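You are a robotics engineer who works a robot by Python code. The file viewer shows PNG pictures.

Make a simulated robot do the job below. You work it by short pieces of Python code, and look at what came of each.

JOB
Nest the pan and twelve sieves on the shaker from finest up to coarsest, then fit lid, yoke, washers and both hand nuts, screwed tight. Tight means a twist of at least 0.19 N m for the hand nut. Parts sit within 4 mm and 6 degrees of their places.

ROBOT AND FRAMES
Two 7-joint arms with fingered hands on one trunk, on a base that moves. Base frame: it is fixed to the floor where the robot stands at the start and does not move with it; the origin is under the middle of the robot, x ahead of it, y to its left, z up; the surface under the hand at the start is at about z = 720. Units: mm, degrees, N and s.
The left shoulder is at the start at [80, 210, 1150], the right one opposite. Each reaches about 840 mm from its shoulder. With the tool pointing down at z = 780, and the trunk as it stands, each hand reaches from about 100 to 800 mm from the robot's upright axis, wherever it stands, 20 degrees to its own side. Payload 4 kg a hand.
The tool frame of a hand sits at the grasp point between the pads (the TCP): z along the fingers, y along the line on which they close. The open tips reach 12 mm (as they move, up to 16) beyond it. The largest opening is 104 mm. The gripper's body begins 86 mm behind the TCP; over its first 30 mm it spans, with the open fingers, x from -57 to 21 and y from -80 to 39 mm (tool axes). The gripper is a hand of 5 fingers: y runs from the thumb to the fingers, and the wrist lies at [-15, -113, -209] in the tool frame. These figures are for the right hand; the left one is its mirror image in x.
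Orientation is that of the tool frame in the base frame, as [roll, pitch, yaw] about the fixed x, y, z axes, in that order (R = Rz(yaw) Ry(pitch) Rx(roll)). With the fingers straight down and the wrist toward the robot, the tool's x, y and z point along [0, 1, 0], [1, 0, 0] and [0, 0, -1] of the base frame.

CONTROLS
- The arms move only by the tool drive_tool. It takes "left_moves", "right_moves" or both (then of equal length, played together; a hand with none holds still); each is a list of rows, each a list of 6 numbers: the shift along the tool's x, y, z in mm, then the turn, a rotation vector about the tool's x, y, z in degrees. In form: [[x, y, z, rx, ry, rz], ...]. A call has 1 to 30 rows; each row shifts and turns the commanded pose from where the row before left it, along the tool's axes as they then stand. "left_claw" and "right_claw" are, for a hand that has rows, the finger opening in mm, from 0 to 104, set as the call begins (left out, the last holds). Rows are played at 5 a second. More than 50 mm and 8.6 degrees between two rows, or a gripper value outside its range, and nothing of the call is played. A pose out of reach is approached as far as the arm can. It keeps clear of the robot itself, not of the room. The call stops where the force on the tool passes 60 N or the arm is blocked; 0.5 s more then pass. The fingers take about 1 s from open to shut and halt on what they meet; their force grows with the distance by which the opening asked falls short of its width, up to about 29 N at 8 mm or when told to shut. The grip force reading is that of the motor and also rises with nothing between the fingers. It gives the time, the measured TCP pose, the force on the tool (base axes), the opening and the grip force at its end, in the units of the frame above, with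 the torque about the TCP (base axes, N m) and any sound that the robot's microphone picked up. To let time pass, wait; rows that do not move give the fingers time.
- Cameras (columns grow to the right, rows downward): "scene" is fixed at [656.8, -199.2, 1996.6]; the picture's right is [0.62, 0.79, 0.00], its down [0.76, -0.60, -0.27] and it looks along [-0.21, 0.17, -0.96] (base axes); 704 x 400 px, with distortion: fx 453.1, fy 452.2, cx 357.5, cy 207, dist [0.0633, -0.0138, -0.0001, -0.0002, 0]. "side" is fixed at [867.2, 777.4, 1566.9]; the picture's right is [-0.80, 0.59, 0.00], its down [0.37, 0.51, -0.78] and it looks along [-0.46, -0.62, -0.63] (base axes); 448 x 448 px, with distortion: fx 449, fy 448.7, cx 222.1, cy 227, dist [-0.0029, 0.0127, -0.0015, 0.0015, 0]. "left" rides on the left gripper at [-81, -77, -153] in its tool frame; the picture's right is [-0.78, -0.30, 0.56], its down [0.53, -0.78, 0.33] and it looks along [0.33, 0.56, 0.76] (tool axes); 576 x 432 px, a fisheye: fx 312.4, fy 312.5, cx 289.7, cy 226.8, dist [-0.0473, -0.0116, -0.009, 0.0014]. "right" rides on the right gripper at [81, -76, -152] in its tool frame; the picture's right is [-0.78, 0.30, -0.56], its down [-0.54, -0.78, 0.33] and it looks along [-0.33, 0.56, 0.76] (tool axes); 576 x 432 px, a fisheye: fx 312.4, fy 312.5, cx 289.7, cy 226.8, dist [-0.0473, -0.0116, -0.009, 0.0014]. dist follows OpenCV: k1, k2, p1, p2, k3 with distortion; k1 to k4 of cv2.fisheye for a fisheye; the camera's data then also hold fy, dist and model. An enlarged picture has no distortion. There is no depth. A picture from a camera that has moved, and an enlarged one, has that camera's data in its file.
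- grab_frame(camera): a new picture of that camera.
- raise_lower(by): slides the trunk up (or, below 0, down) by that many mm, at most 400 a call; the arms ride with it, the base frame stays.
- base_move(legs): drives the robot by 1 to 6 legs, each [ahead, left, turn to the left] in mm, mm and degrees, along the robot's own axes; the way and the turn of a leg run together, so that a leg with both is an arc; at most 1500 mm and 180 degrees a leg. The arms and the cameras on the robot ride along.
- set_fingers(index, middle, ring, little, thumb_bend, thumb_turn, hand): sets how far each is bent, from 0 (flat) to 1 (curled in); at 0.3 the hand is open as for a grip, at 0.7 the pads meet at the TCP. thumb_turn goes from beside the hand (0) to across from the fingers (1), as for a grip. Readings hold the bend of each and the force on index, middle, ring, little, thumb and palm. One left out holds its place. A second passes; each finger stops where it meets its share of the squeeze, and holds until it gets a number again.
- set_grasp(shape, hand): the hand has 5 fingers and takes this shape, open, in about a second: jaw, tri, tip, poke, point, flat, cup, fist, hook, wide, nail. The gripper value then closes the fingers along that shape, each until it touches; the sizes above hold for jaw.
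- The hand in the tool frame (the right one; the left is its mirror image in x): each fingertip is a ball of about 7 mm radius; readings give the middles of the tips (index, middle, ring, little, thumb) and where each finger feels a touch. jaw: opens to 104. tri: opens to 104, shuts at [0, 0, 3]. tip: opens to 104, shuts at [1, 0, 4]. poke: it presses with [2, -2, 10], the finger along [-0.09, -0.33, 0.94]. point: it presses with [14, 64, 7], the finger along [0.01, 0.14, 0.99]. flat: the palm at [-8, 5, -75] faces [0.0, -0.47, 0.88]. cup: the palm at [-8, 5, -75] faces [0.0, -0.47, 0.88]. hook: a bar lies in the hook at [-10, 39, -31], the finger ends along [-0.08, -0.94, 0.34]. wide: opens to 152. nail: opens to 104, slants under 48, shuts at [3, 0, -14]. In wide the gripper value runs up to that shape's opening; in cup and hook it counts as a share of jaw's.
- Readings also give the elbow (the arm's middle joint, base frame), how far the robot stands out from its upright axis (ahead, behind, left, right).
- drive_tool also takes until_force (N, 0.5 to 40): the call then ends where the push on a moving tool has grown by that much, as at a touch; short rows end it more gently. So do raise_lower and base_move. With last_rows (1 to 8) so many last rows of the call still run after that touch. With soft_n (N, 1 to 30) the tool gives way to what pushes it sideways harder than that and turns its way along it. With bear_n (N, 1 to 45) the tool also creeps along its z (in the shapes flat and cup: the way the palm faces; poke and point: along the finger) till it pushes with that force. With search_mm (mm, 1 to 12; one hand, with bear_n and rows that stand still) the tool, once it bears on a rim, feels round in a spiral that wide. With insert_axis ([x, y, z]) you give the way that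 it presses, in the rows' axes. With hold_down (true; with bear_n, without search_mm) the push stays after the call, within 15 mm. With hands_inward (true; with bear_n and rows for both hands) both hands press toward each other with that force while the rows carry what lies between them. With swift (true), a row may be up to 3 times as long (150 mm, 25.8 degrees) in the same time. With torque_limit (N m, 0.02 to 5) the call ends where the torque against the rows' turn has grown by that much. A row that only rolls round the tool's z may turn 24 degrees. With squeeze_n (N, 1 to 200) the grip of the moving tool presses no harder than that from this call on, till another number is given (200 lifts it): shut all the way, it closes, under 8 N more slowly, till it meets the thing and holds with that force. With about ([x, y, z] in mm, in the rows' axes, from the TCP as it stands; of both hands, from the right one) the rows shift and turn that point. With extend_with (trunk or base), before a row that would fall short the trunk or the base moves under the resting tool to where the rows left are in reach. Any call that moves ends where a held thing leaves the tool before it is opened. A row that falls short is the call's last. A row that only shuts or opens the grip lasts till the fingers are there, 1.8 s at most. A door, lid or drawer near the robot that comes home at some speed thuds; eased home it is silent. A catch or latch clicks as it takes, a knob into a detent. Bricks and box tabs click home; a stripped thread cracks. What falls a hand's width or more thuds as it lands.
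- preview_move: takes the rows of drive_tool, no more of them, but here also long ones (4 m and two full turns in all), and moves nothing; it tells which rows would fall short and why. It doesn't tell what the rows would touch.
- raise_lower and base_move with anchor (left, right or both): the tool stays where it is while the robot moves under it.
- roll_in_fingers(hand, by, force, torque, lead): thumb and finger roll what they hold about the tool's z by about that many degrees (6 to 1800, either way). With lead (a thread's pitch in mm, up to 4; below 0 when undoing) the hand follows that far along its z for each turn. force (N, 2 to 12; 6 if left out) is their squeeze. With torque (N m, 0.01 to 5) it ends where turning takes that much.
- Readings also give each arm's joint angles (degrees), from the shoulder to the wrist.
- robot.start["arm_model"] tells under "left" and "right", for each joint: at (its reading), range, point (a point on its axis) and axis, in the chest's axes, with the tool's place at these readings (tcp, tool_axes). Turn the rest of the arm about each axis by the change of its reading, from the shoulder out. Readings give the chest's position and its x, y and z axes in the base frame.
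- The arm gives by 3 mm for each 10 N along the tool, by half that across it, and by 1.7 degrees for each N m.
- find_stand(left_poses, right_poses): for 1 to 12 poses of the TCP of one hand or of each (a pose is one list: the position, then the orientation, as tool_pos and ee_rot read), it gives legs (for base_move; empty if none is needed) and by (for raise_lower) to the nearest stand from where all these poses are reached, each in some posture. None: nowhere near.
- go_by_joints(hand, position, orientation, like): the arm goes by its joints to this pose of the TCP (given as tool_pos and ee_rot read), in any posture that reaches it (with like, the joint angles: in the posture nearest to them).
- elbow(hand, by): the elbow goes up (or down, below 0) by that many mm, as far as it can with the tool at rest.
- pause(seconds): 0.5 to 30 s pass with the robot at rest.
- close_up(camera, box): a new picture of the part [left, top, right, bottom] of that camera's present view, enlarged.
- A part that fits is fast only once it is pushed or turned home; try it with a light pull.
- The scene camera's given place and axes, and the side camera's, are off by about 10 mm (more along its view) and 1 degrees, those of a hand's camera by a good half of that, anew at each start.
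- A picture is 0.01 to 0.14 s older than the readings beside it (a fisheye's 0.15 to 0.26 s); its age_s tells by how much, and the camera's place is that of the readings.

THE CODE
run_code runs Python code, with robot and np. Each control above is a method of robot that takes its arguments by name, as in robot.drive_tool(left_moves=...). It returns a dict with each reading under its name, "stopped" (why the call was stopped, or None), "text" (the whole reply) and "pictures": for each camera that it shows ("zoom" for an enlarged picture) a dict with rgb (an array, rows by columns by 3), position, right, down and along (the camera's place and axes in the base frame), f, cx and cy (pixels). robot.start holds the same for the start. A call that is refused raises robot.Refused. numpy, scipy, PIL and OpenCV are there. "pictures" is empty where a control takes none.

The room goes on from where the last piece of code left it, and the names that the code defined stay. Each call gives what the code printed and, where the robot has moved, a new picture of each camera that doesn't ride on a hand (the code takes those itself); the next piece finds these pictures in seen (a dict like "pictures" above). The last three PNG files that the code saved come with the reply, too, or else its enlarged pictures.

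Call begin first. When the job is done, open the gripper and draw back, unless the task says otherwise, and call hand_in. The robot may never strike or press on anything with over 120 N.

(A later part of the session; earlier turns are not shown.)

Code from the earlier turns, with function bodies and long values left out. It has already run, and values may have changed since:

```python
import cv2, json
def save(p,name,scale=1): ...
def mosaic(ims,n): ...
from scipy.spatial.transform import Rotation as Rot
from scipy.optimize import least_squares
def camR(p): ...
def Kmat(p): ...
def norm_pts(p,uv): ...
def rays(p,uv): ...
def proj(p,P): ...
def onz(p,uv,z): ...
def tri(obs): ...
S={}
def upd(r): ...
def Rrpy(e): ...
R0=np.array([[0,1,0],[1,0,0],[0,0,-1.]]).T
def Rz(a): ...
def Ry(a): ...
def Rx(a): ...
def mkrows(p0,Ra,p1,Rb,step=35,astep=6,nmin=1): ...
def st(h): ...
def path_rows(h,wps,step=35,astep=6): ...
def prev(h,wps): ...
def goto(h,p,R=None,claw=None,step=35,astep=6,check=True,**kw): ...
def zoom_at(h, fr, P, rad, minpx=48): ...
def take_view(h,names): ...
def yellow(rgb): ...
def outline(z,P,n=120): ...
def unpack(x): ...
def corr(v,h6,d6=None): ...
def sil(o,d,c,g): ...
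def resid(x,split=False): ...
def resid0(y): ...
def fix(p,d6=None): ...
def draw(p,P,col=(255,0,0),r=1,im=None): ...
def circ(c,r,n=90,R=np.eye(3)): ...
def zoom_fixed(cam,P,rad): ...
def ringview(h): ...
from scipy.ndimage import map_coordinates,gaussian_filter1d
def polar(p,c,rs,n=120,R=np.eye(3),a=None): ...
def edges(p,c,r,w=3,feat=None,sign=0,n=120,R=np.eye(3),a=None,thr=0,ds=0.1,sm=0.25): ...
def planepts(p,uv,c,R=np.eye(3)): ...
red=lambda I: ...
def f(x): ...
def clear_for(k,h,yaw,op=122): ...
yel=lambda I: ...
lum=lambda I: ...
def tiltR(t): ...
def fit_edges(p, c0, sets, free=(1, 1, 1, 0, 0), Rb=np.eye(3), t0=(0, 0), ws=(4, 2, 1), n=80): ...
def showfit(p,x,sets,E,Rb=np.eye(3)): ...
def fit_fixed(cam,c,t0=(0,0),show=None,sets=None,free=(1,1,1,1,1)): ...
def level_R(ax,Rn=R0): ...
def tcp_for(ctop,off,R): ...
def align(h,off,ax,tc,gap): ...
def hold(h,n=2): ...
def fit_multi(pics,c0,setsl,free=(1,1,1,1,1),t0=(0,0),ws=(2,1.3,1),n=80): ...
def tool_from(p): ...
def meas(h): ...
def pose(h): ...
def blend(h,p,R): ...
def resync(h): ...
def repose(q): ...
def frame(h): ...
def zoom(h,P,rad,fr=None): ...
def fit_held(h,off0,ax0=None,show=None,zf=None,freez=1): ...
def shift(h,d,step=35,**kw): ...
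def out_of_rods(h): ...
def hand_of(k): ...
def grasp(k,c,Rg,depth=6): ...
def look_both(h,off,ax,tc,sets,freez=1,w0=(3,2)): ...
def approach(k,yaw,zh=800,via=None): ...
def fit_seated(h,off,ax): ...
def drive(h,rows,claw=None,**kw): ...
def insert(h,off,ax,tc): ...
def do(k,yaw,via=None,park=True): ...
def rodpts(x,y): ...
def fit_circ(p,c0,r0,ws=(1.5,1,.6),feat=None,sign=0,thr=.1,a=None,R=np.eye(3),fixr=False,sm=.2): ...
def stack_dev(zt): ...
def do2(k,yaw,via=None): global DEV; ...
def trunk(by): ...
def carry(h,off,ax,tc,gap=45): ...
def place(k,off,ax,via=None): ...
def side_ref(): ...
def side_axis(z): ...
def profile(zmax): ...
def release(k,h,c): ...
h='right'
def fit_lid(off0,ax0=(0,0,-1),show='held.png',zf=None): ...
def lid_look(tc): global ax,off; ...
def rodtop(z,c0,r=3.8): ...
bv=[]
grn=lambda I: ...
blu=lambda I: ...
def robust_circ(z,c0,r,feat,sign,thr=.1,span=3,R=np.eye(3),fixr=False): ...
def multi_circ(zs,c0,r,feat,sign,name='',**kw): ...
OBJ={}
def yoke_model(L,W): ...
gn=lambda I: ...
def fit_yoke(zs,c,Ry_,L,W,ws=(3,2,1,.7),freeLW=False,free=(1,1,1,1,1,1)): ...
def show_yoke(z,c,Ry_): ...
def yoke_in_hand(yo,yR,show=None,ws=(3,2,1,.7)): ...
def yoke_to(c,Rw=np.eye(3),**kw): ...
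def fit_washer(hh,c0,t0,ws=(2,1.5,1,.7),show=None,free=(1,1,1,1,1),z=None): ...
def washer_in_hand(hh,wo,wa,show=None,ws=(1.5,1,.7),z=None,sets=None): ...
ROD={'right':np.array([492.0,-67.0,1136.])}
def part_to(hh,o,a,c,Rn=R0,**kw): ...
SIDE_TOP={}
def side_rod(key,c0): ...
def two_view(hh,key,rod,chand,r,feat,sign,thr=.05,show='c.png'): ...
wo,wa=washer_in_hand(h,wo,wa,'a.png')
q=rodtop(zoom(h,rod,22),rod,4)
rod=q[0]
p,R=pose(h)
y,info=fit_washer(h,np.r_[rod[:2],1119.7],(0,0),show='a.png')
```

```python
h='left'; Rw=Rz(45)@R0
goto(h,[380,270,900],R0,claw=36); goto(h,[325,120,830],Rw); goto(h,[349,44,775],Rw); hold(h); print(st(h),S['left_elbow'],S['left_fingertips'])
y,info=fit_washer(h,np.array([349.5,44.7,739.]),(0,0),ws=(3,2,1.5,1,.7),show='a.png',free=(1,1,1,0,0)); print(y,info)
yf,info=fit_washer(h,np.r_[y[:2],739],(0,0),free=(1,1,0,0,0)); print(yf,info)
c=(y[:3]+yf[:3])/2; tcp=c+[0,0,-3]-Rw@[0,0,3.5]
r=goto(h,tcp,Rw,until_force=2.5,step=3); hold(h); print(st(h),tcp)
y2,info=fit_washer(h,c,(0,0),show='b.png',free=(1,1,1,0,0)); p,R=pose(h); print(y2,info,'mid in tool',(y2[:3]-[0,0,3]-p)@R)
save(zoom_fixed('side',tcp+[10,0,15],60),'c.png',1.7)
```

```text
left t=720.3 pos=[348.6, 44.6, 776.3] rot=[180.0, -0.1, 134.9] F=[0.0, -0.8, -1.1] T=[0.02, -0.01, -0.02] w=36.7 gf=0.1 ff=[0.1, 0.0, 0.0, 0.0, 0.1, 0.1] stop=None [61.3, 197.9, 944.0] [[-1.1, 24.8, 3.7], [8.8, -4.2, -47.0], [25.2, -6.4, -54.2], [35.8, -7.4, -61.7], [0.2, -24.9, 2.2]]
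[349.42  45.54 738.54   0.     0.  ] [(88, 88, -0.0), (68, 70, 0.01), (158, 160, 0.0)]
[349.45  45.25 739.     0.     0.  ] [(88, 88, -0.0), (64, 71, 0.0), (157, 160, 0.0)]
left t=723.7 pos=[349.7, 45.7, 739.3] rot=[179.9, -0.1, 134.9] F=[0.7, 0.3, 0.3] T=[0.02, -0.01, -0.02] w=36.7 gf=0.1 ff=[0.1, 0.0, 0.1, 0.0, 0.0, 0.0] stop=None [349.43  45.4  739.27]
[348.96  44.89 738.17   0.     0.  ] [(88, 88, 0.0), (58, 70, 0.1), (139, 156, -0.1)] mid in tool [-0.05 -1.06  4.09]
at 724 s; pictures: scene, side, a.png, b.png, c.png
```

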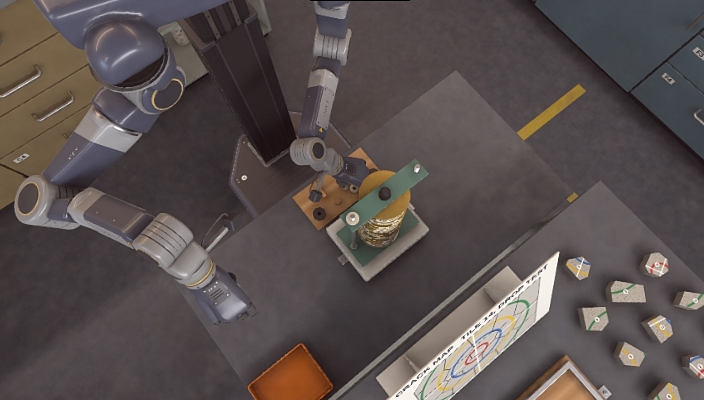

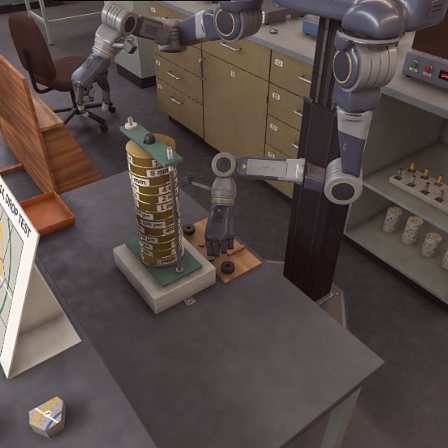

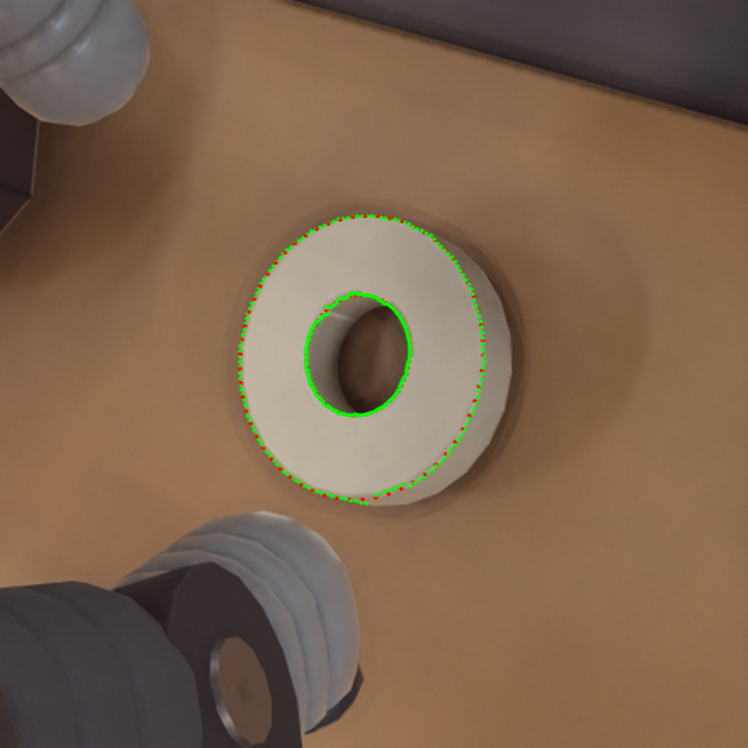

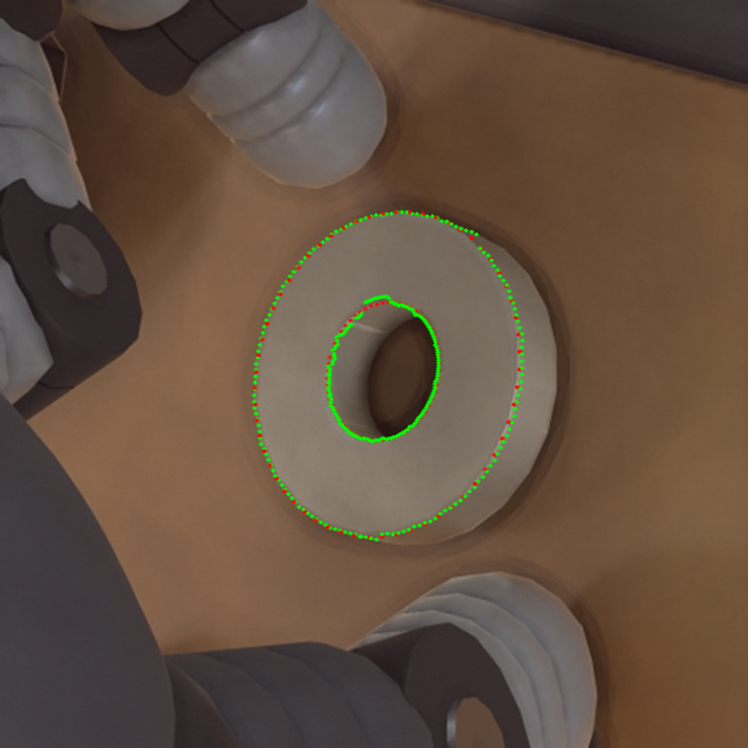

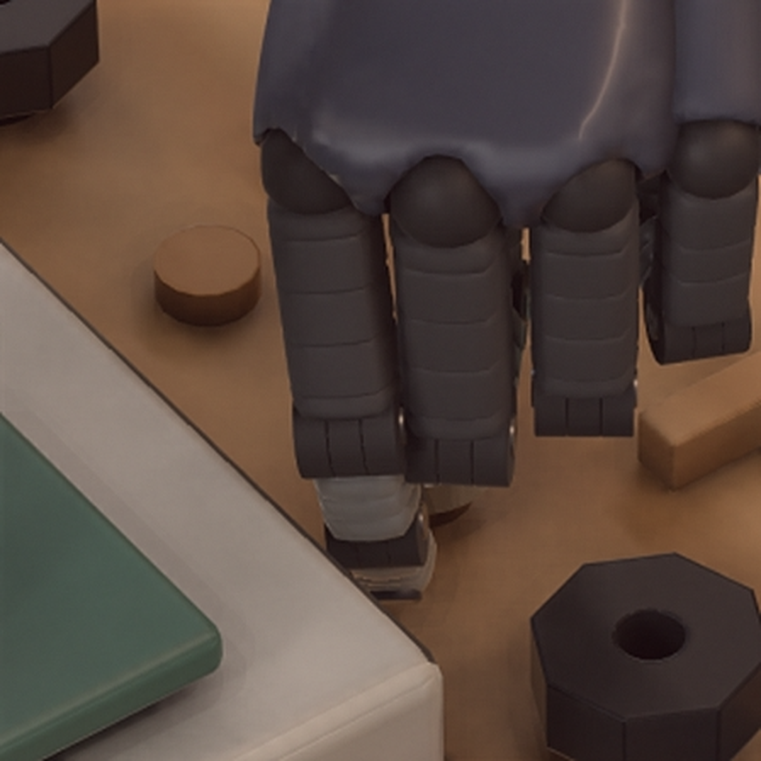

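```python
drive(h,[[0,-.4,.4,0,0,0]]); drive(h,[[0]*6]*4,0,squeeze_n=7); print(st(h),S.get(h+'_touch'))
shift(h,[0,0,12],step=4); shift(h,[-15,0,40],step=15); hold(h)
wo,wa=washer_in_hand(h,np.array([0,-1,.6]),np.array([0,0,-1.]),ws=(3,2,1,.7))
ROD['left']=np.array([489.6,96.2,1136.])
goto(h,[325,120,830],Rw); goto(h,[380,270,900],R0); goto(h,[470,300,1190],R0)
part_to(h,wo,wa,ROD[h]+[0,0,45]); hold(h); print(st(h))
fr=frame(h); wo,wa=washer_in_hand(h,wo,wa,'a.png')
z=zoom(h,ROD[h],22,fr); q=rodtop(z,ROD[h],4); print('rod',q); save(draw(z,circ(q[0],q[1],24)),'b.png'); rod=q[0]
part_to(h,wo,wa,rod+[0,0,24],step=12); hold(h)
wo,wa=washer_in_hand(h,wo,wa,'a.png'); z=zoom(h,rod,22); q=rodtop(z,rod,4); print('rod',q); rod=q[0]; save(draw(z,circ(q[0],q[1],24)),'b.png')
p,R=pose(h); X=two_view(h,'left',rod,p+R@wo,5.52,lum,1)
```

```text
left t=725.8 pos=[349.8, 44.0, 739.7] rot=[179.9, -0.1, 134.9] F=[0.8, -0.4, -0.9] T=[0.0, 0.02, 0.01] w=21.9 gf=6.9 ff=[5.6, 0.0, 0.0, 0.0, 5.7, 0.0] stop=None [[0.1, 15.1, 3.4], None, None, None, [-2.1, -11.1, 2.4]]
washer [0.61 0.89 1.96] world [335.4   46.45 788.23  14.5    3.38] [(66, 73, 0.02), (54, 61, 0.01), (28, 63, -0.08)]
left t=736.4 pos=[487.6, 95.8, 1181.4] rot=[-172.2, 12.3, 91.0] F=[0.3, 0.6, 0.3] T=[0.0, 0.02, -0.02] w=21.7 gf=7.0 ff=[6.0, 0.0, 0.0, 0.1, 6.0, 0.1] stop=None
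washer [-0.1   0.42  1.45] world [ 488.3    95.3  1180.64    2.54    3.09] [(62, 73, 0.03), (46, 51, 0.01), (63, 93, -0.07)]
rod (array([ 489.1 ,   96.87, 1136.  ]), np.float64(3.8897574454190327), (40, 42))
washer [-0.56 -0.02  0.36] world [ 489.17   96.58 1161.32   -0.54    1.07] [(70, 72, -0.08), (36, 51, 0.07), (54, 93, 0.03)]
rod (array([ 491.21,   98.2 , 1136.  ]), np.float64(4.120749720362168), (21, 28))
side fit (array([ 487.41,  100.43, 1161.32]), 5.52, (26, 33)) two views [ 487.89   97.7  1160.52] [1.78 1.78] offset from rod [-3.32 -0.5  24.52]
at 738 s; pictures: scene, side, a.png, b.png, c.png
```

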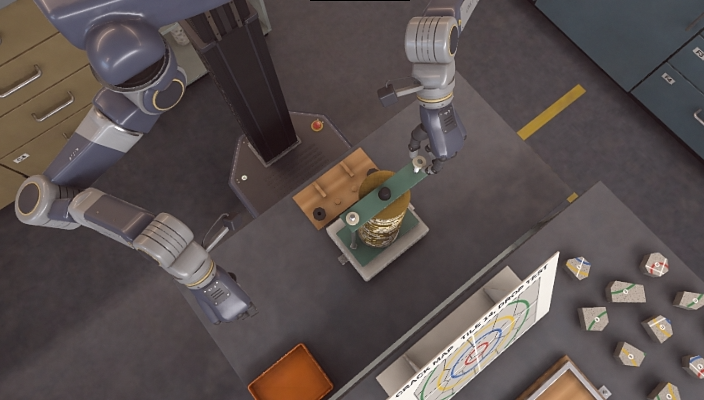

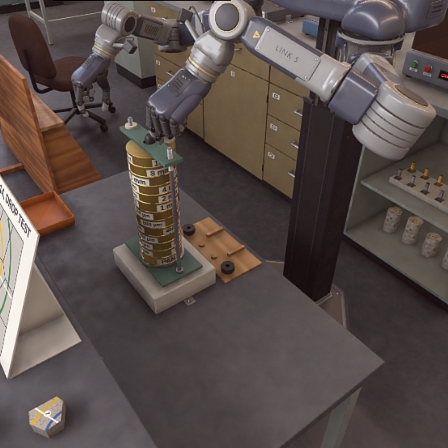

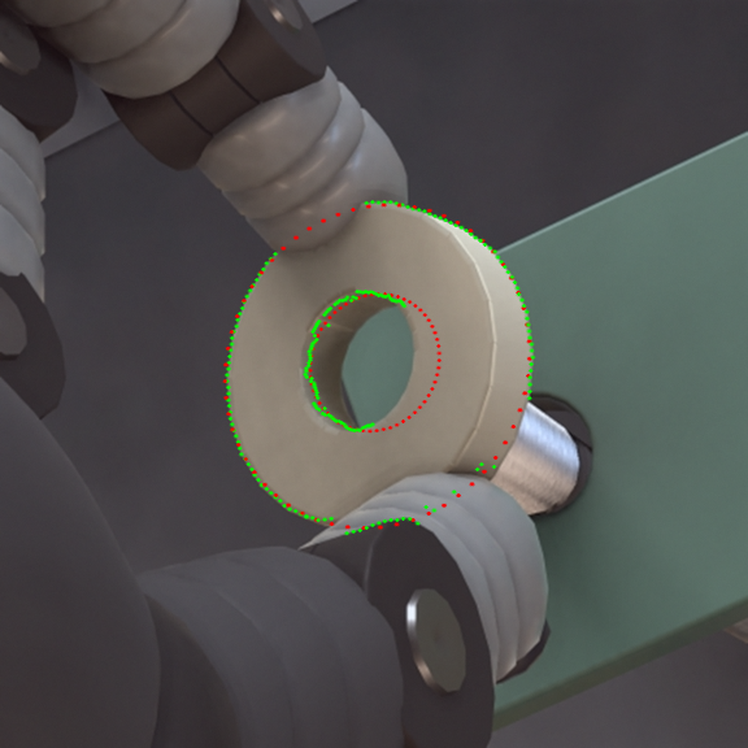

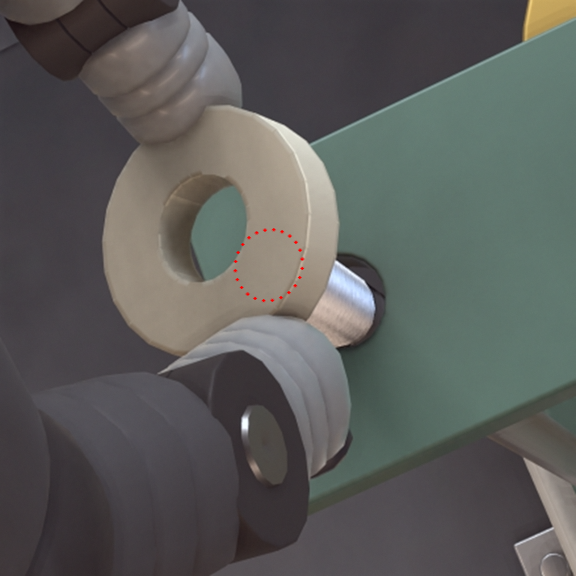

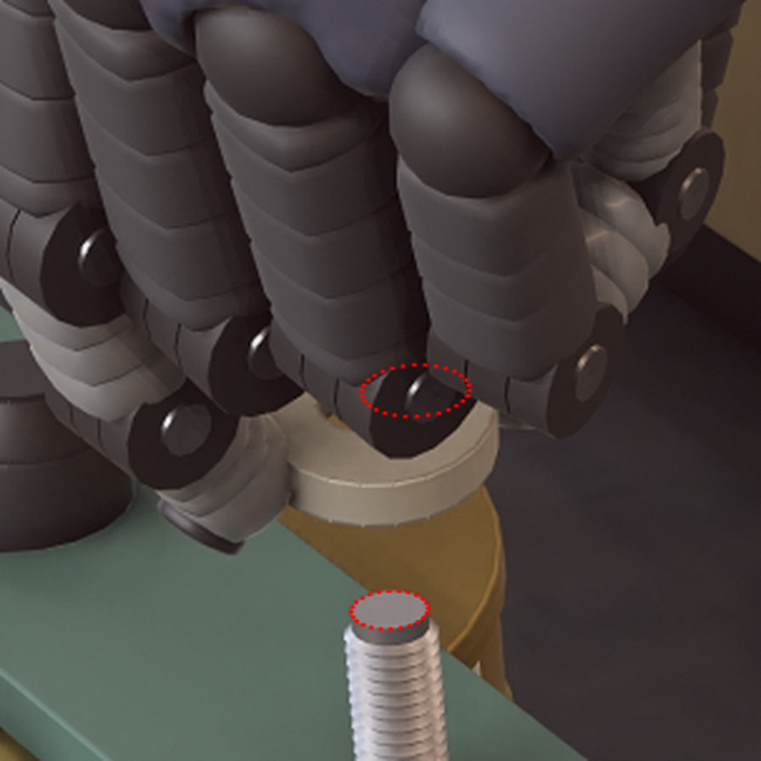

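```python
goto(h,[489.3,96.5,1190],R0); hold(h)
WS=[(13,0,95,265,blu,-1,.15),(13,-6,-70,70,blu,-1,.1),(5.52,0,-180,180,None,0,.08)]
wo,wa=washer_in_hand(h,np.array([-.5,.5,.5]),np.array([0,0,-1.]),'a.png',ws=(2,1.2,1,.7,.5))
z=zoom(h,ROD[h],22); q=rodtop(z,ROD[h],4); print('rod',q); save(draw(z,circ(q[0],q[1],24)),'b.png'); rod=q[0]
save(zoom_fixed('side',rod+[0,0,30],50),'c.png',1.5)
```

```text
washer [1.28 1.2  1.09] world [ 490.62   97.42 1189.17    1.18   -0.55] [(57, 57, -0.0), (45, 45, -0.0), (136, 137, -0.01)]
rod (array([ 489.51,   96.19, 1136.  ]), np.float64(3.9681660112229062), (65, 68))
at 739 s; pictures: scene, side, a.png, b.png, c.png
```

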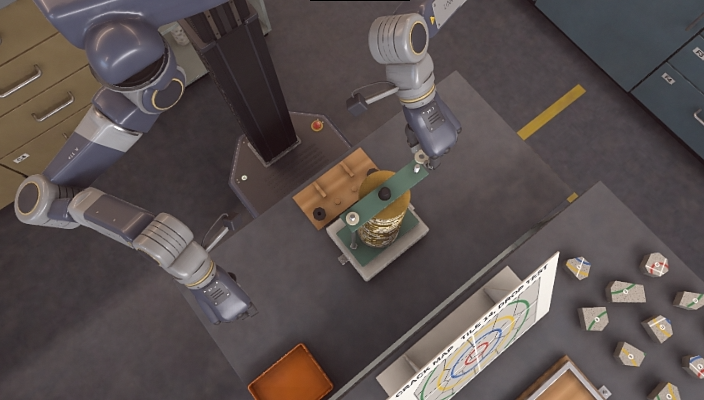

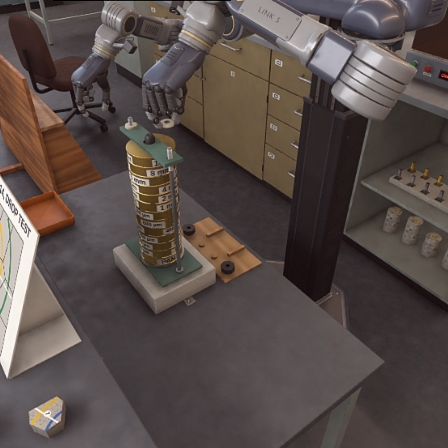

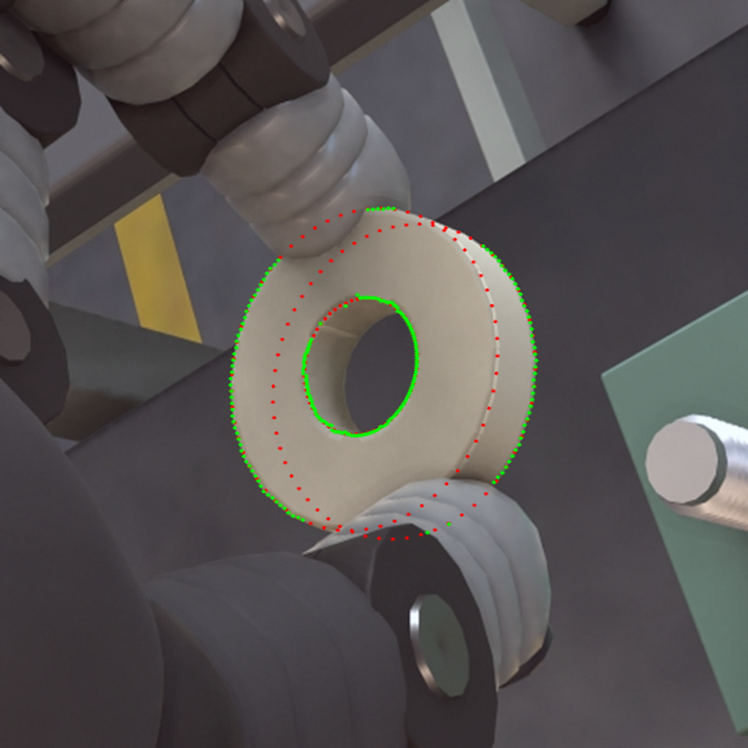

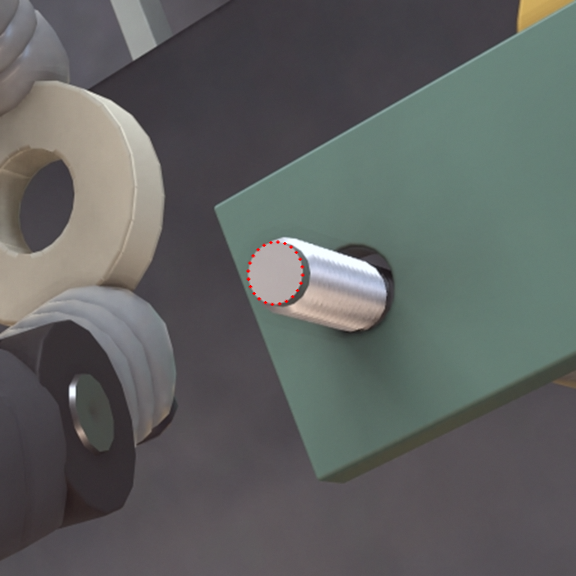

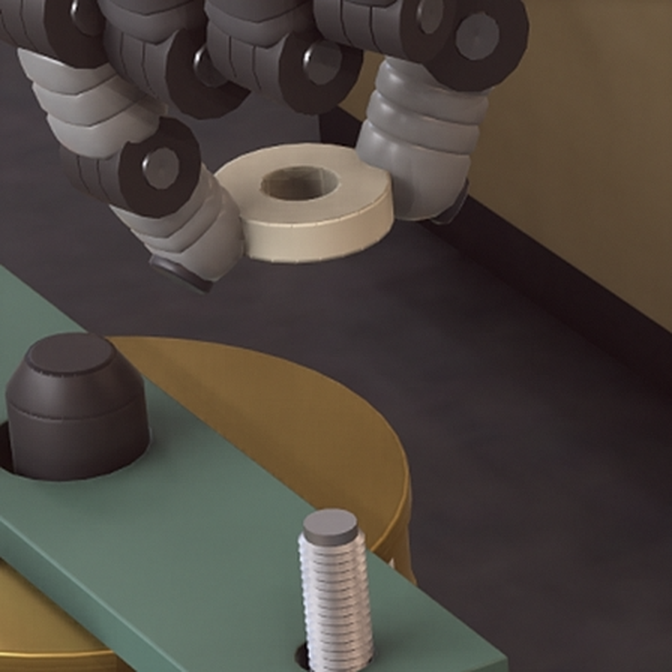

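```python
part_to(h,wo,wa,rod+[0,0,30],step=12); hold(h)
wo,wa=washer_in_hand(h,wo,wa,ws=(1,.7,.5)); z=zoom(h,rod,22); q=rodtop(z,rod,4); print('rod',q)
if q[2][0]>35: rod=q[0]
p,R=pose(h); X=two_view(h,'left',rod,p+R@wo,5.52,lum,1,show='b.png')
d=rod-X
assert np.linalg.norm(d[:2])<2
shift(h,[d[0],d[1],d[2]+12],step=6)
r=shift(h,[0,0,-21.5],step=1.2,until_force=2); hold(h); p,R=pose(h); print(st(h),p+R@wo)
save(zoom(h,rod,26),'a.png',1.3); save(zoom_fixed('side',rod+[0,0,-8],40),'c.png',1.7)
```

```text
washer [0.83 1.45 1.43] world [ 489.49   96.74 1165.     -1.26   -0.23] [(58, 58, -0.0), (28, 28, 0.0), (136, 138, -0.0)]
rod (array([ 489.66,   97.35, 1136.  ]), np.float64(3.932879648259292), (36, 37))
side fit (array([ 487.35,   93.  , 1165.  ]), 5.52, (66, 72)) two views [ 488.81   95.82 1166.64] [0.1 0.1] offset from rod [-0.85 -1.53 30.64]
left t=746.3 pos=[489.4, 96.2, 1126.0] rot=[-179.5, 1.5, 90.0] F=[-1.0, -0.4, -0.8] T=[0.0, -0.02, -0.02] w=22.1 gf=6.3 ff=[5.7, 0.0, 0.0, 0.1, 5.8, 0.1] stop=None [ 490.59   97.63 1124.56]
at 746 s; pictures: scene, side, b.png, a.png, c.png
```

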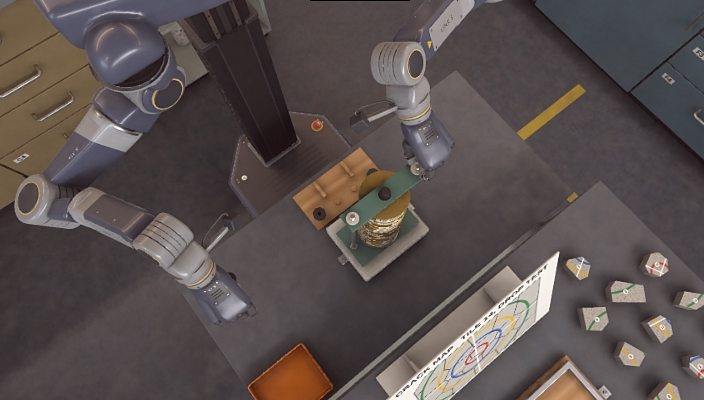

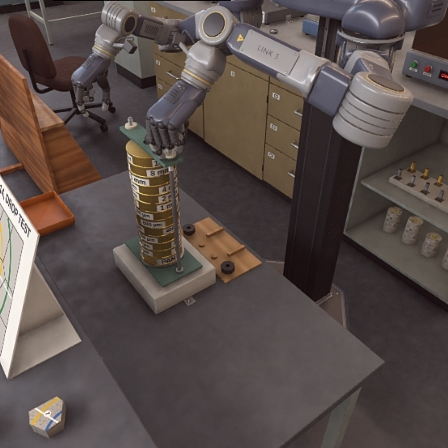

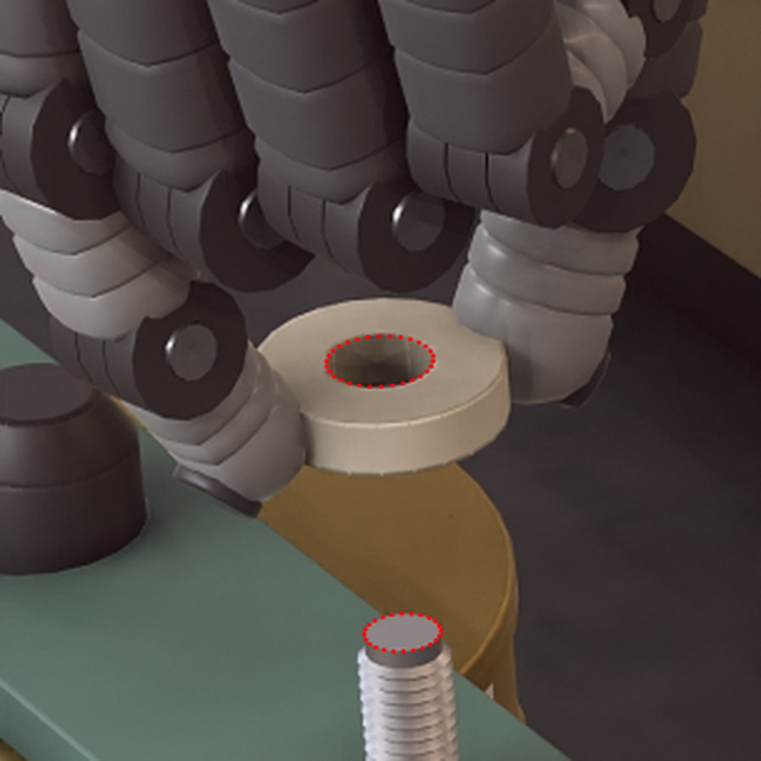

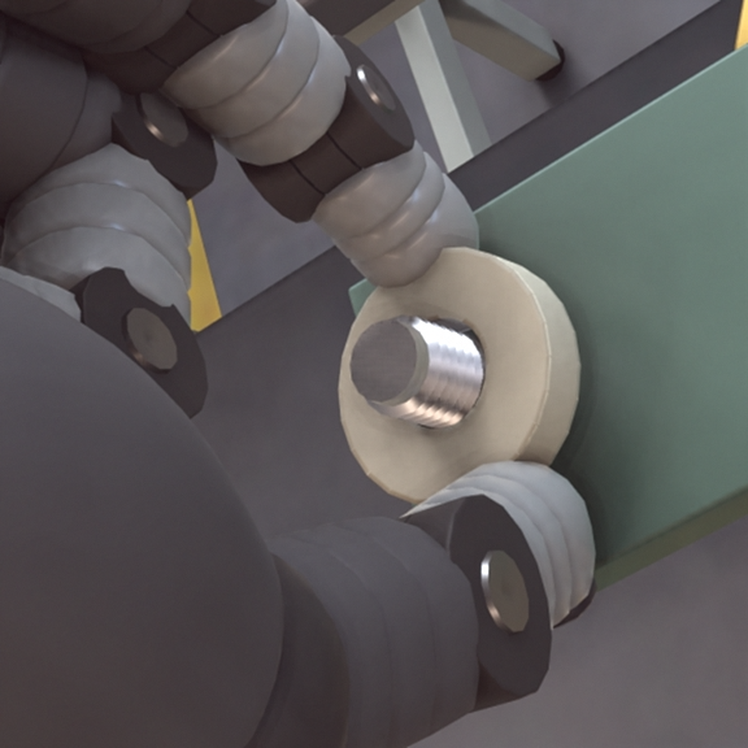

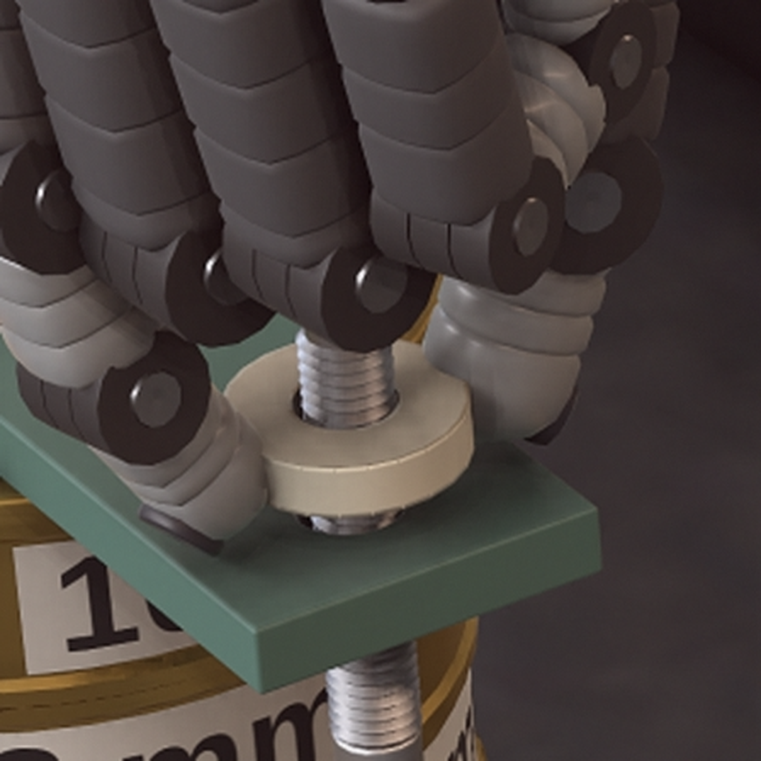

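```python
drive(h,[[0]*6]*5,40); shift(h,[0,0,60],step=15); goto(h,[490,115,1190],R0); hold(h)
y,info=fit_washer(h,np.r_[rod[:2],1119.5],(0,0),show='a.png'); print(y,info)
goto(h,[470,300,1190],R0); goto(h,[380,270,900],R0,claw=52)
Rw=Rz(45)@R0; nv=[]
for p in([345,170,820],[345,120,790]):
    goto(h,p,Rw); hold(h); nv.append(zoom(h,[353,112,744],28))
NL=multi_circ(nv,[353,112,748.5],5.33,lum,1,'nL')
def rect(z,c,half=26,s=12,R=np.eye(3)):
    g_=np.arange(-half,half,1/s); X,Y=np.meshgrid(-g_,-g_,indexing='ij')
    P=np.array(c)+np.stack([X,Y,0*X],-1)@R.T; uv=proj(z,P.reshape(-1,3)).reshape(len(g_),len(g_),2).astype(np.float32)
    return cv2.remap(z['rgb'],uv[...,0],uv[...,1],cv2.INTER_CUBIC)
def bright(im,g_=.6): return (255*(im/255.)**g_).astype(np.uint8)
save(bright(np.hstack([rect(z,NL) for z in nv])),'b.png'); save(bright(np.hstack([z['rgb'] for z in nv])),'c.png')
```

```text
[ 489.85   97.55 1117.9    -5.32   -0.2 ] [(73, 75, -0.0), (58, 62, 0.12), (104, 130, -0.12)]
nL [353.62 109.47 751.53] [0.36 0.36] [(5.32, (64, 68)), (5.53, (55, 70))]
at 759 s; pictures: scene, side, a.png, b.png, c.png
```

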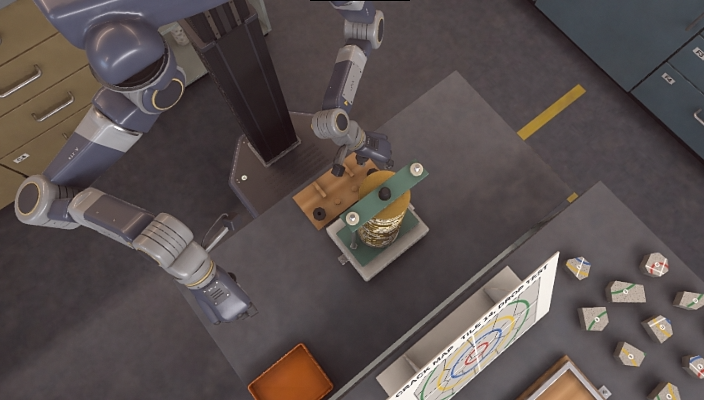

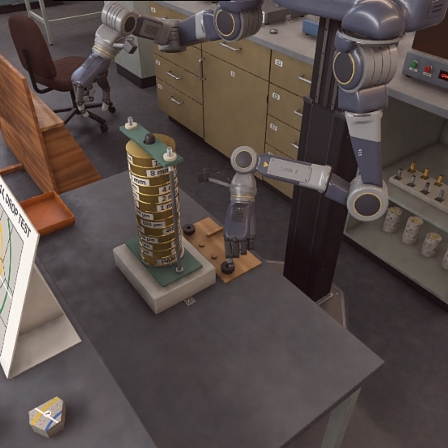

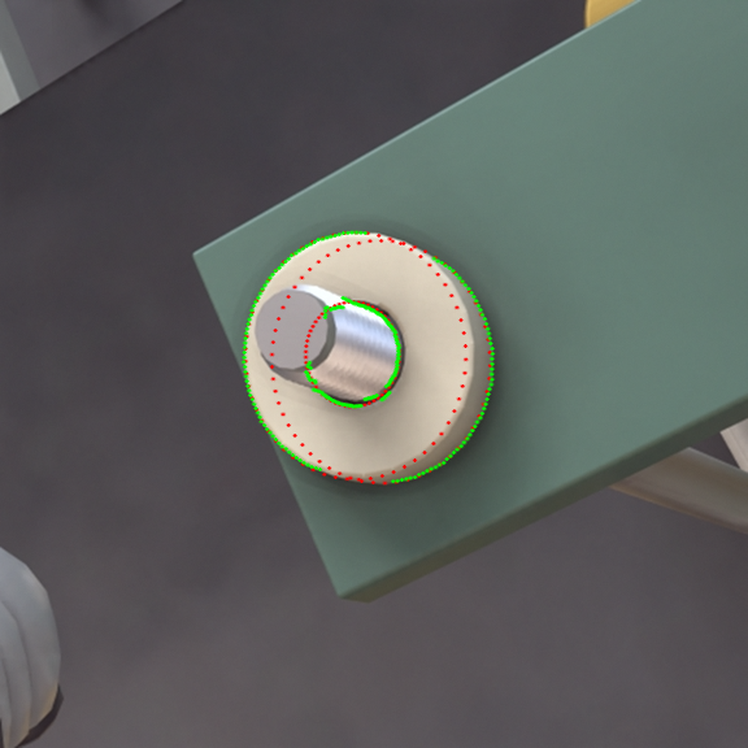

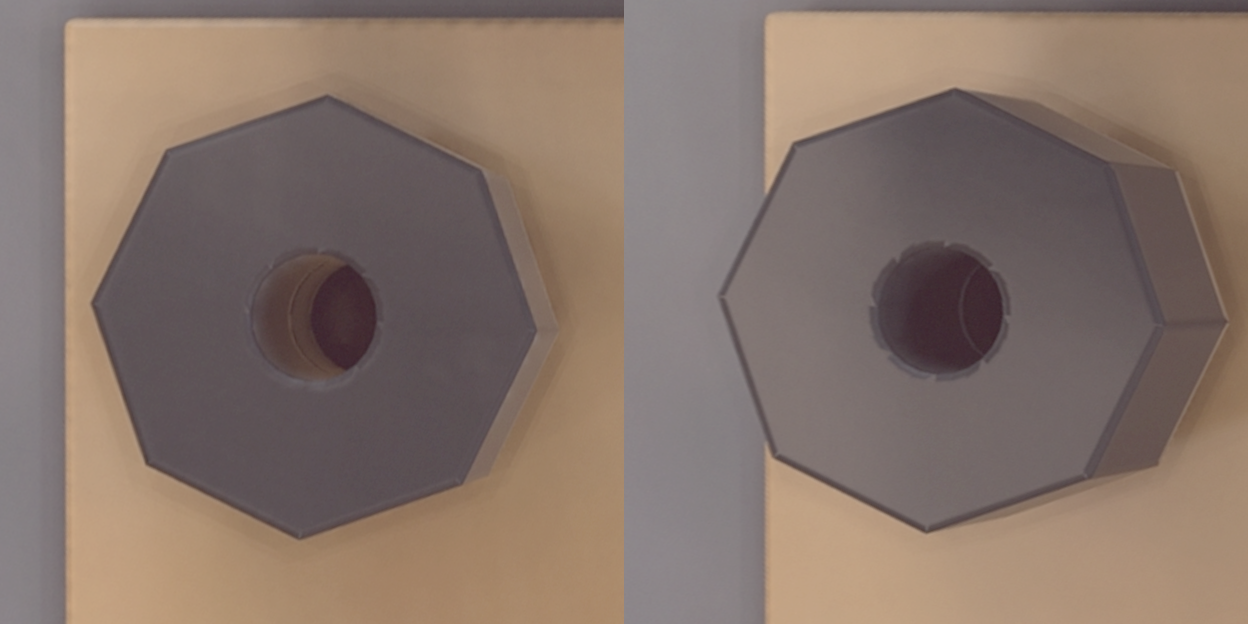

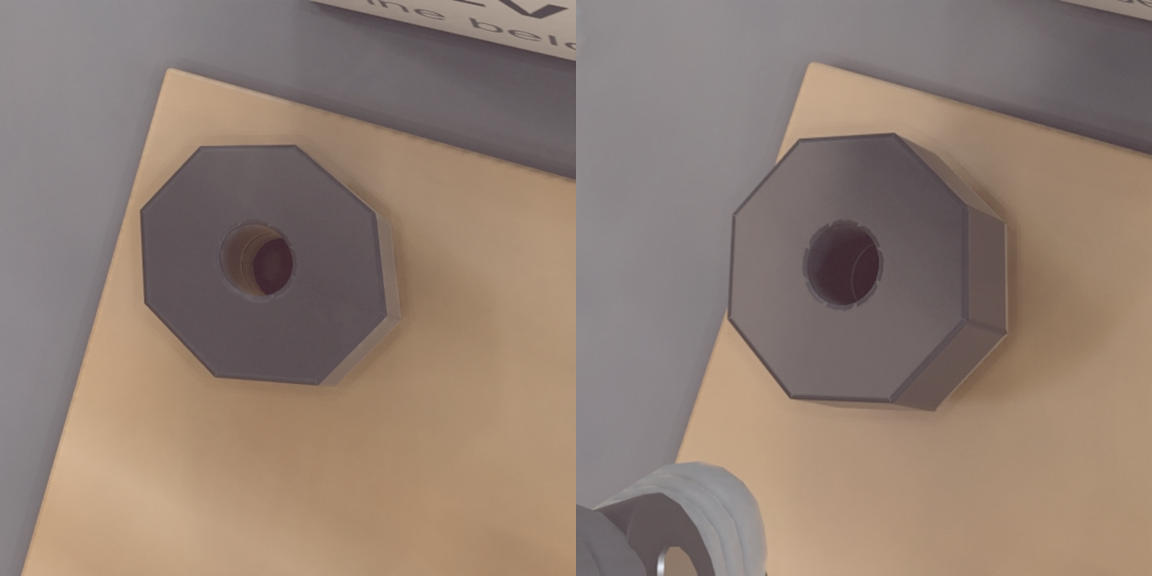

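```python
def nut_model(A,H,vis):
    # vis: direction to the camera in the nut's frame (unit xy); origin at the top face's middle, flats face k*45 degrees
    P=[];N=[];G=[]; s=A*np.tan(np.pi/8)
    for k in range(8):
        n=np.array([np.cos(k*np.pi/4),np.sin(k*np.pi/4),0]); t=np.array([-n[1],n[0],0]); facing=(vis-n*A)@n
        for u in np.linspace(-s+1.2,s-1.2,14):
            if facing<-5: P.append(n*A+t*u);N.append(n);G.append(0)
            elif facing>12:
                P.append(n*A+t*u-[0,0,H]);N.append(n);G.append(1)
                P.append(n*(A-.3)+t*u);N.append(n);G.append(2)
    for a_ in np.linspace(0,2*np.pi,48,endpoint=False): P.append([5.33*np.cos(a_),5.33*np.sin(a_),0]);N.append([-np.cos(a_),-np.sin(a_),0]);G.append(3)
    return np.array(P),np.array(N,float),np.array(G)
def fit_nut(zs,c,Rn,A,H,ws=(2,1.2,.8,.6),free=(1,1,1,1,1,1,0,0),use=(0,1,2,3)):
    c=np.array(c,float); fi=np.array(free,bool)
    for w in ws:
        ob=[]
        for z in zs:
            vis=(z['position']-c)@Rn; P,N,G=nut_model(A,H,vis); ww=w; ts=np.arange(-ww,ww+1e-6,.04)
            Q=c+(P[:,None,:]+ts[None,:,None]*N[:,None,:])@Rn.T; uv=proj(z,Q.reshape(-1,3)); im=z['rgb'].astype(np.float32)
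            I=np.stack([map_coordinates(im[...,i],[uv[:,1],uv[:,0]],order=1,cval=np.nan) for i in range(3)],-1).reshape(len(P),len(ts),3)
            D=np.nan_to_num(np.linalg.norm(gaussian_filter1d(np.log(I+15),3.5,axis=1,order=1,mode='nearest')/.04,axis=2),nan=-1); j=D.argmax(1); i=np.arange(len(P))
            ok=(j>1)&(j<len(ts)-2)&(D[i,j]>.12)&np.isin(G,use); e=uv.reshape(len(P),len(ts),2)[i,j][ok]
            ob.append((z,P[ok],N[ok],G[ok],rays(z,e),e))
        def f(y,split=False):
            x=np.zeros(8); x[fi]=y; Rr=Rot.from_rotvec(x[3:6],degrees=True).as_matrix()@Rn; cc=c+x[:3]; rs=[]
            for z,P,N,G,d,e in ob:
                P2=P+N*(G<3)[:,None]*x[6]; P2[G==1,2]-=x[7]
                o=(z['position']-cc)@Rr; dd=d@Rr; t=(P2[:,2]-o[2])/dd[:,2]; X=o+dd*t[:,None]; rs.append(((X-P2)*N).sum(1)*np.where(G==2,.5,1))
            return np.concatenate(rs)
        s=least_squares(f,np.zeros(fi.sum()),loss='soft_l1',f_scale=.2); s=least_squares(f,s.x,loss='cauchy',f_scale=.1); r=f(s.x)
        x=np.zeros(8); x[fi]=s.x; Rn=Rot.from_rotvec(x[3:6],degrees=True).as_matrix()@Rn; c=c+x[:3]; A+=x[6]; H+=x[7]
    Gs=np.concatenate([o[3] for o in ob]); info=[(int((np.abs(r[Gs==g_])<.2).sum()),int((Gs==g_).sum())) for g_ in range(4)]
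    return c,Rn,A,H,info
def show_nut(z,c,Rn): return draw(z,c+nut_model(NA,NH,(z['position']-c)@Rn)[0]@Rn.T,r=.8,im=bright(z['rgb']))
ims=[]
for z in nv:
    c0=onz(z,proj(z,NL),748.6); q=fit_nut([z],c0,Rz(64),17.3,14,free=(1,1,0,0,0,1,1,1),ws=(3,2,1.2,.8,.6)); print(q[0],Rot.from_matrix(q[1]).as_rotvec(degrees=True),q[2:])
NA,NH=q[2],q[3]
for v in bv[:2]:
    q2=None
    for a0 in(0,11,22,33):
        qq=fit_nut([v['nR']],OBJ['nR'],Rz(a0),NA,NH,free=(1,1,0,0,0,1,1,1)); 
        if q2 is None or sum(i[0] for i in qq[4])>sum(i[0] for i in q2[4]): q2=qq
    print('right nut',q2[0],Rot.from_matrix(q2[1]).as_rotvec(degrees=True),q2[2:])
save(np.hstack([show_nut(nv[1],q[0],q[1]),show_nut(bv[1]['nR'],q2[0],q2[1])]),'a.png',1.3); QL=q; QR=q2
```

```text
[353.22 110.05 748.6 ] [ 0.   0.  63.8] (np.float64(17.45678176442773), np.float64(0.4016897422403957), [(56, 56), (28, 28), (28, 28), (41, 48)])
[353.76 110.73 748.6 ] [ 0.    0.   63.76] (np.float64(17.435536481502155), np.float64(13.428246269728152), [(56, 56), (47, 56), (26, 54), (41, 48)])
right nut [351.53 -79.66 748.56] [ 0.    0.   22.51] (np.float64(17.525907556837282), np.float64(13.43090894235706), [(70, 70), (42, 42), (25, 41), (45, 48)])
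right nut [351.01 -79.62 748.56] [ 0.    0.   22.54] (np.float64(17.486100295871747), np.float64(13.612123749583821), [(56, 56), (53, 56), (29, 50), (47, 48)])
at 759 s; pictures: a.png
```

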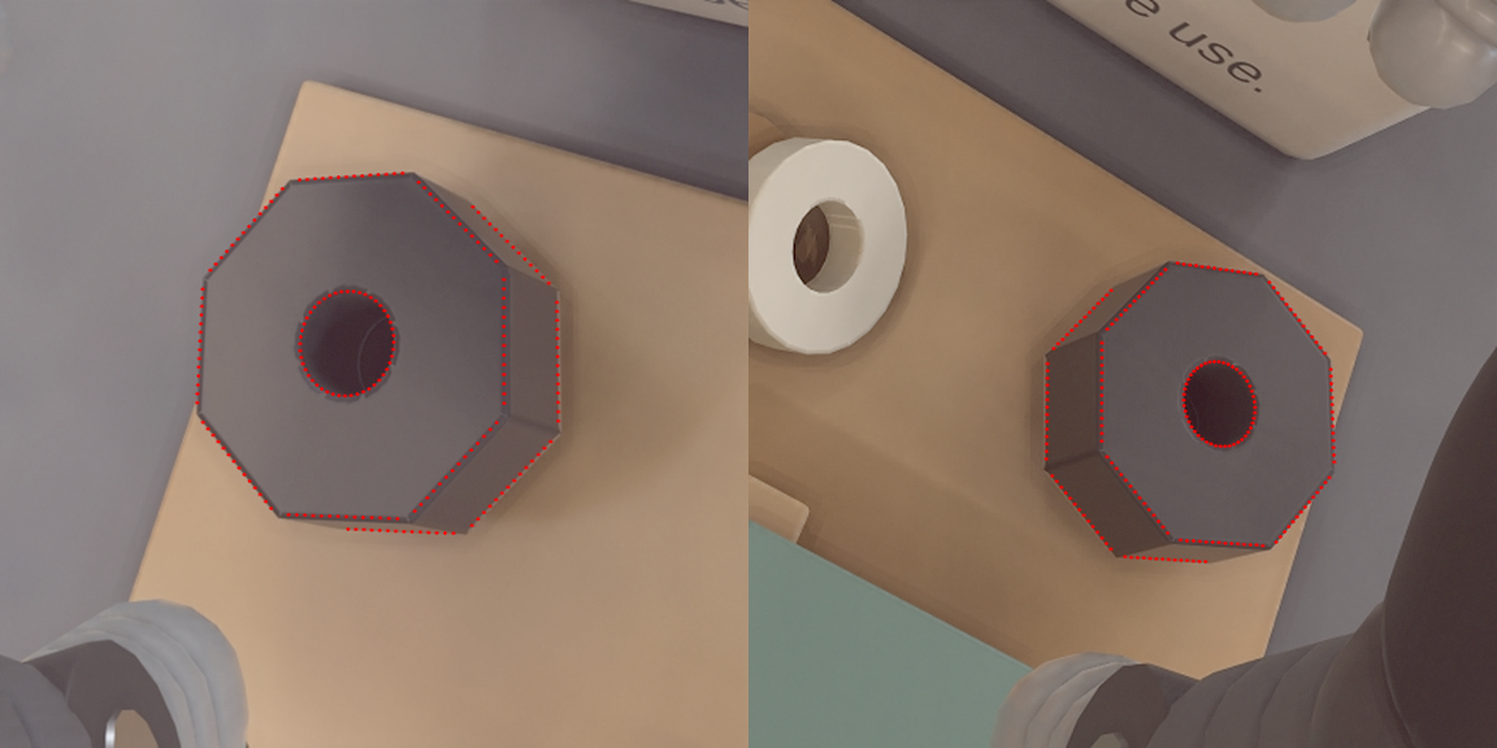

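```python
NA,NH=17.48,13.5
def pick_nut(hh,c,yaw,bias):
    Rw=Rz(yaw)@R0
    goto(hh,c+[0,0,32],Rw,claw=48); hold(hh)
    z=zoom(hh,c,28); q=fit_nut([z],c,Rz(yaw),NA,NH,free=(1,1,1,0,0,1,0,0)); print('nut',q[0],Rot.from_matrix(q[1]).as_rotvec(degrees=True),q[4])
    tcp=q[0]+[0,0,-6]-Rw@(np.array([0,0,3.4])+bias)
    r=goto(hh,tcp,Rw,until_force=2.5,step=3); hold(hh); print(st(hh),tcp)
    assert not r['stopped']
    drive(hh,[[0]*6]*4,0,squeeze_n=10); print(st(hh),S.get(hh+'_touch'))
    shift(hh,[0,0,12],step=4); shift(hh,[-12,0,40],step=15); hold(hh)
def nut_in_hand(hh,no,nR,show=None,ws=(1.5,1,.7,.5),fr=None):
    fr=fr or frame(hh); p,R=pose(hh); z=zoom(hh,p+R@no-[0,0,5],28,fr)
    c,Rn,_,_,info=fit_nut([z],p+R@no,R@nR,NA,NH,ws=ws,use=(0,1,3))
    if show: save(show_nut(z,c,Rn),show,1.3)
    print('nut in hand',(c-p)@R,'world',c,'tilt',np.degrees(Rn[:2,2]),'yaw',round(float(np.degrees(np.arctan2(Rn[1,0],Rn[0,0]))),1),info); return (c-p)@R,R.T@Rn
pick_nut('left',QL[0],63.8,np.array([.3,.5,0]))
no,nR=nut_in_hand('left',np.array([.3,.5,-2.6]),R0.T,'a.png',ws=(2.5,1.5,1,.7,.5))
save(zoom_fixed('side',pose('left')[0],50),'c.png',1.5)
```

```text
nut [354.04 110.71 747.53] [ 0.    0.   63.75] [(70, 70), (37, 42), (41, 41), (40, 48)]
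left t=764.1 pos=[352.6, 110.1, 744.5] rot=[-180.0, -0.2, 153.9] F=[-0.4, -0.7, 0.2] T=[0.0, 0.0, 0.01] w=49.4 gf=0.0 ff=[0.1, 0.1, 0.0, 0.0, 0.0, 0.0] stop=None [354.09 110.13 744.93]
left t=766.3 pos=[352.6, 110.1, 744.4] rot=[-180.0, -0.2, 153.9] F=[0.1, -0.6, 0.8] T=[-0.02, 0.01, 0.01] w=31.2 gf=9.6 ff=[9.8, 0.1, 0.1, 0.1, 9.8, 0.0] stop=None [[0.2, 18.0, 3.5], None, None, None, [-0.2, -16.4, 2.8]]
nut in hand [-0.08 -0.48 -3.76] world [341.33 109.41 800.77] tilt [-0.26  1.03] yaw 63.9 [(70, 70), (36, 39), (0, 0), (45, 48)]
at 769 s; pictures: scene, side, a.png, c.png
```

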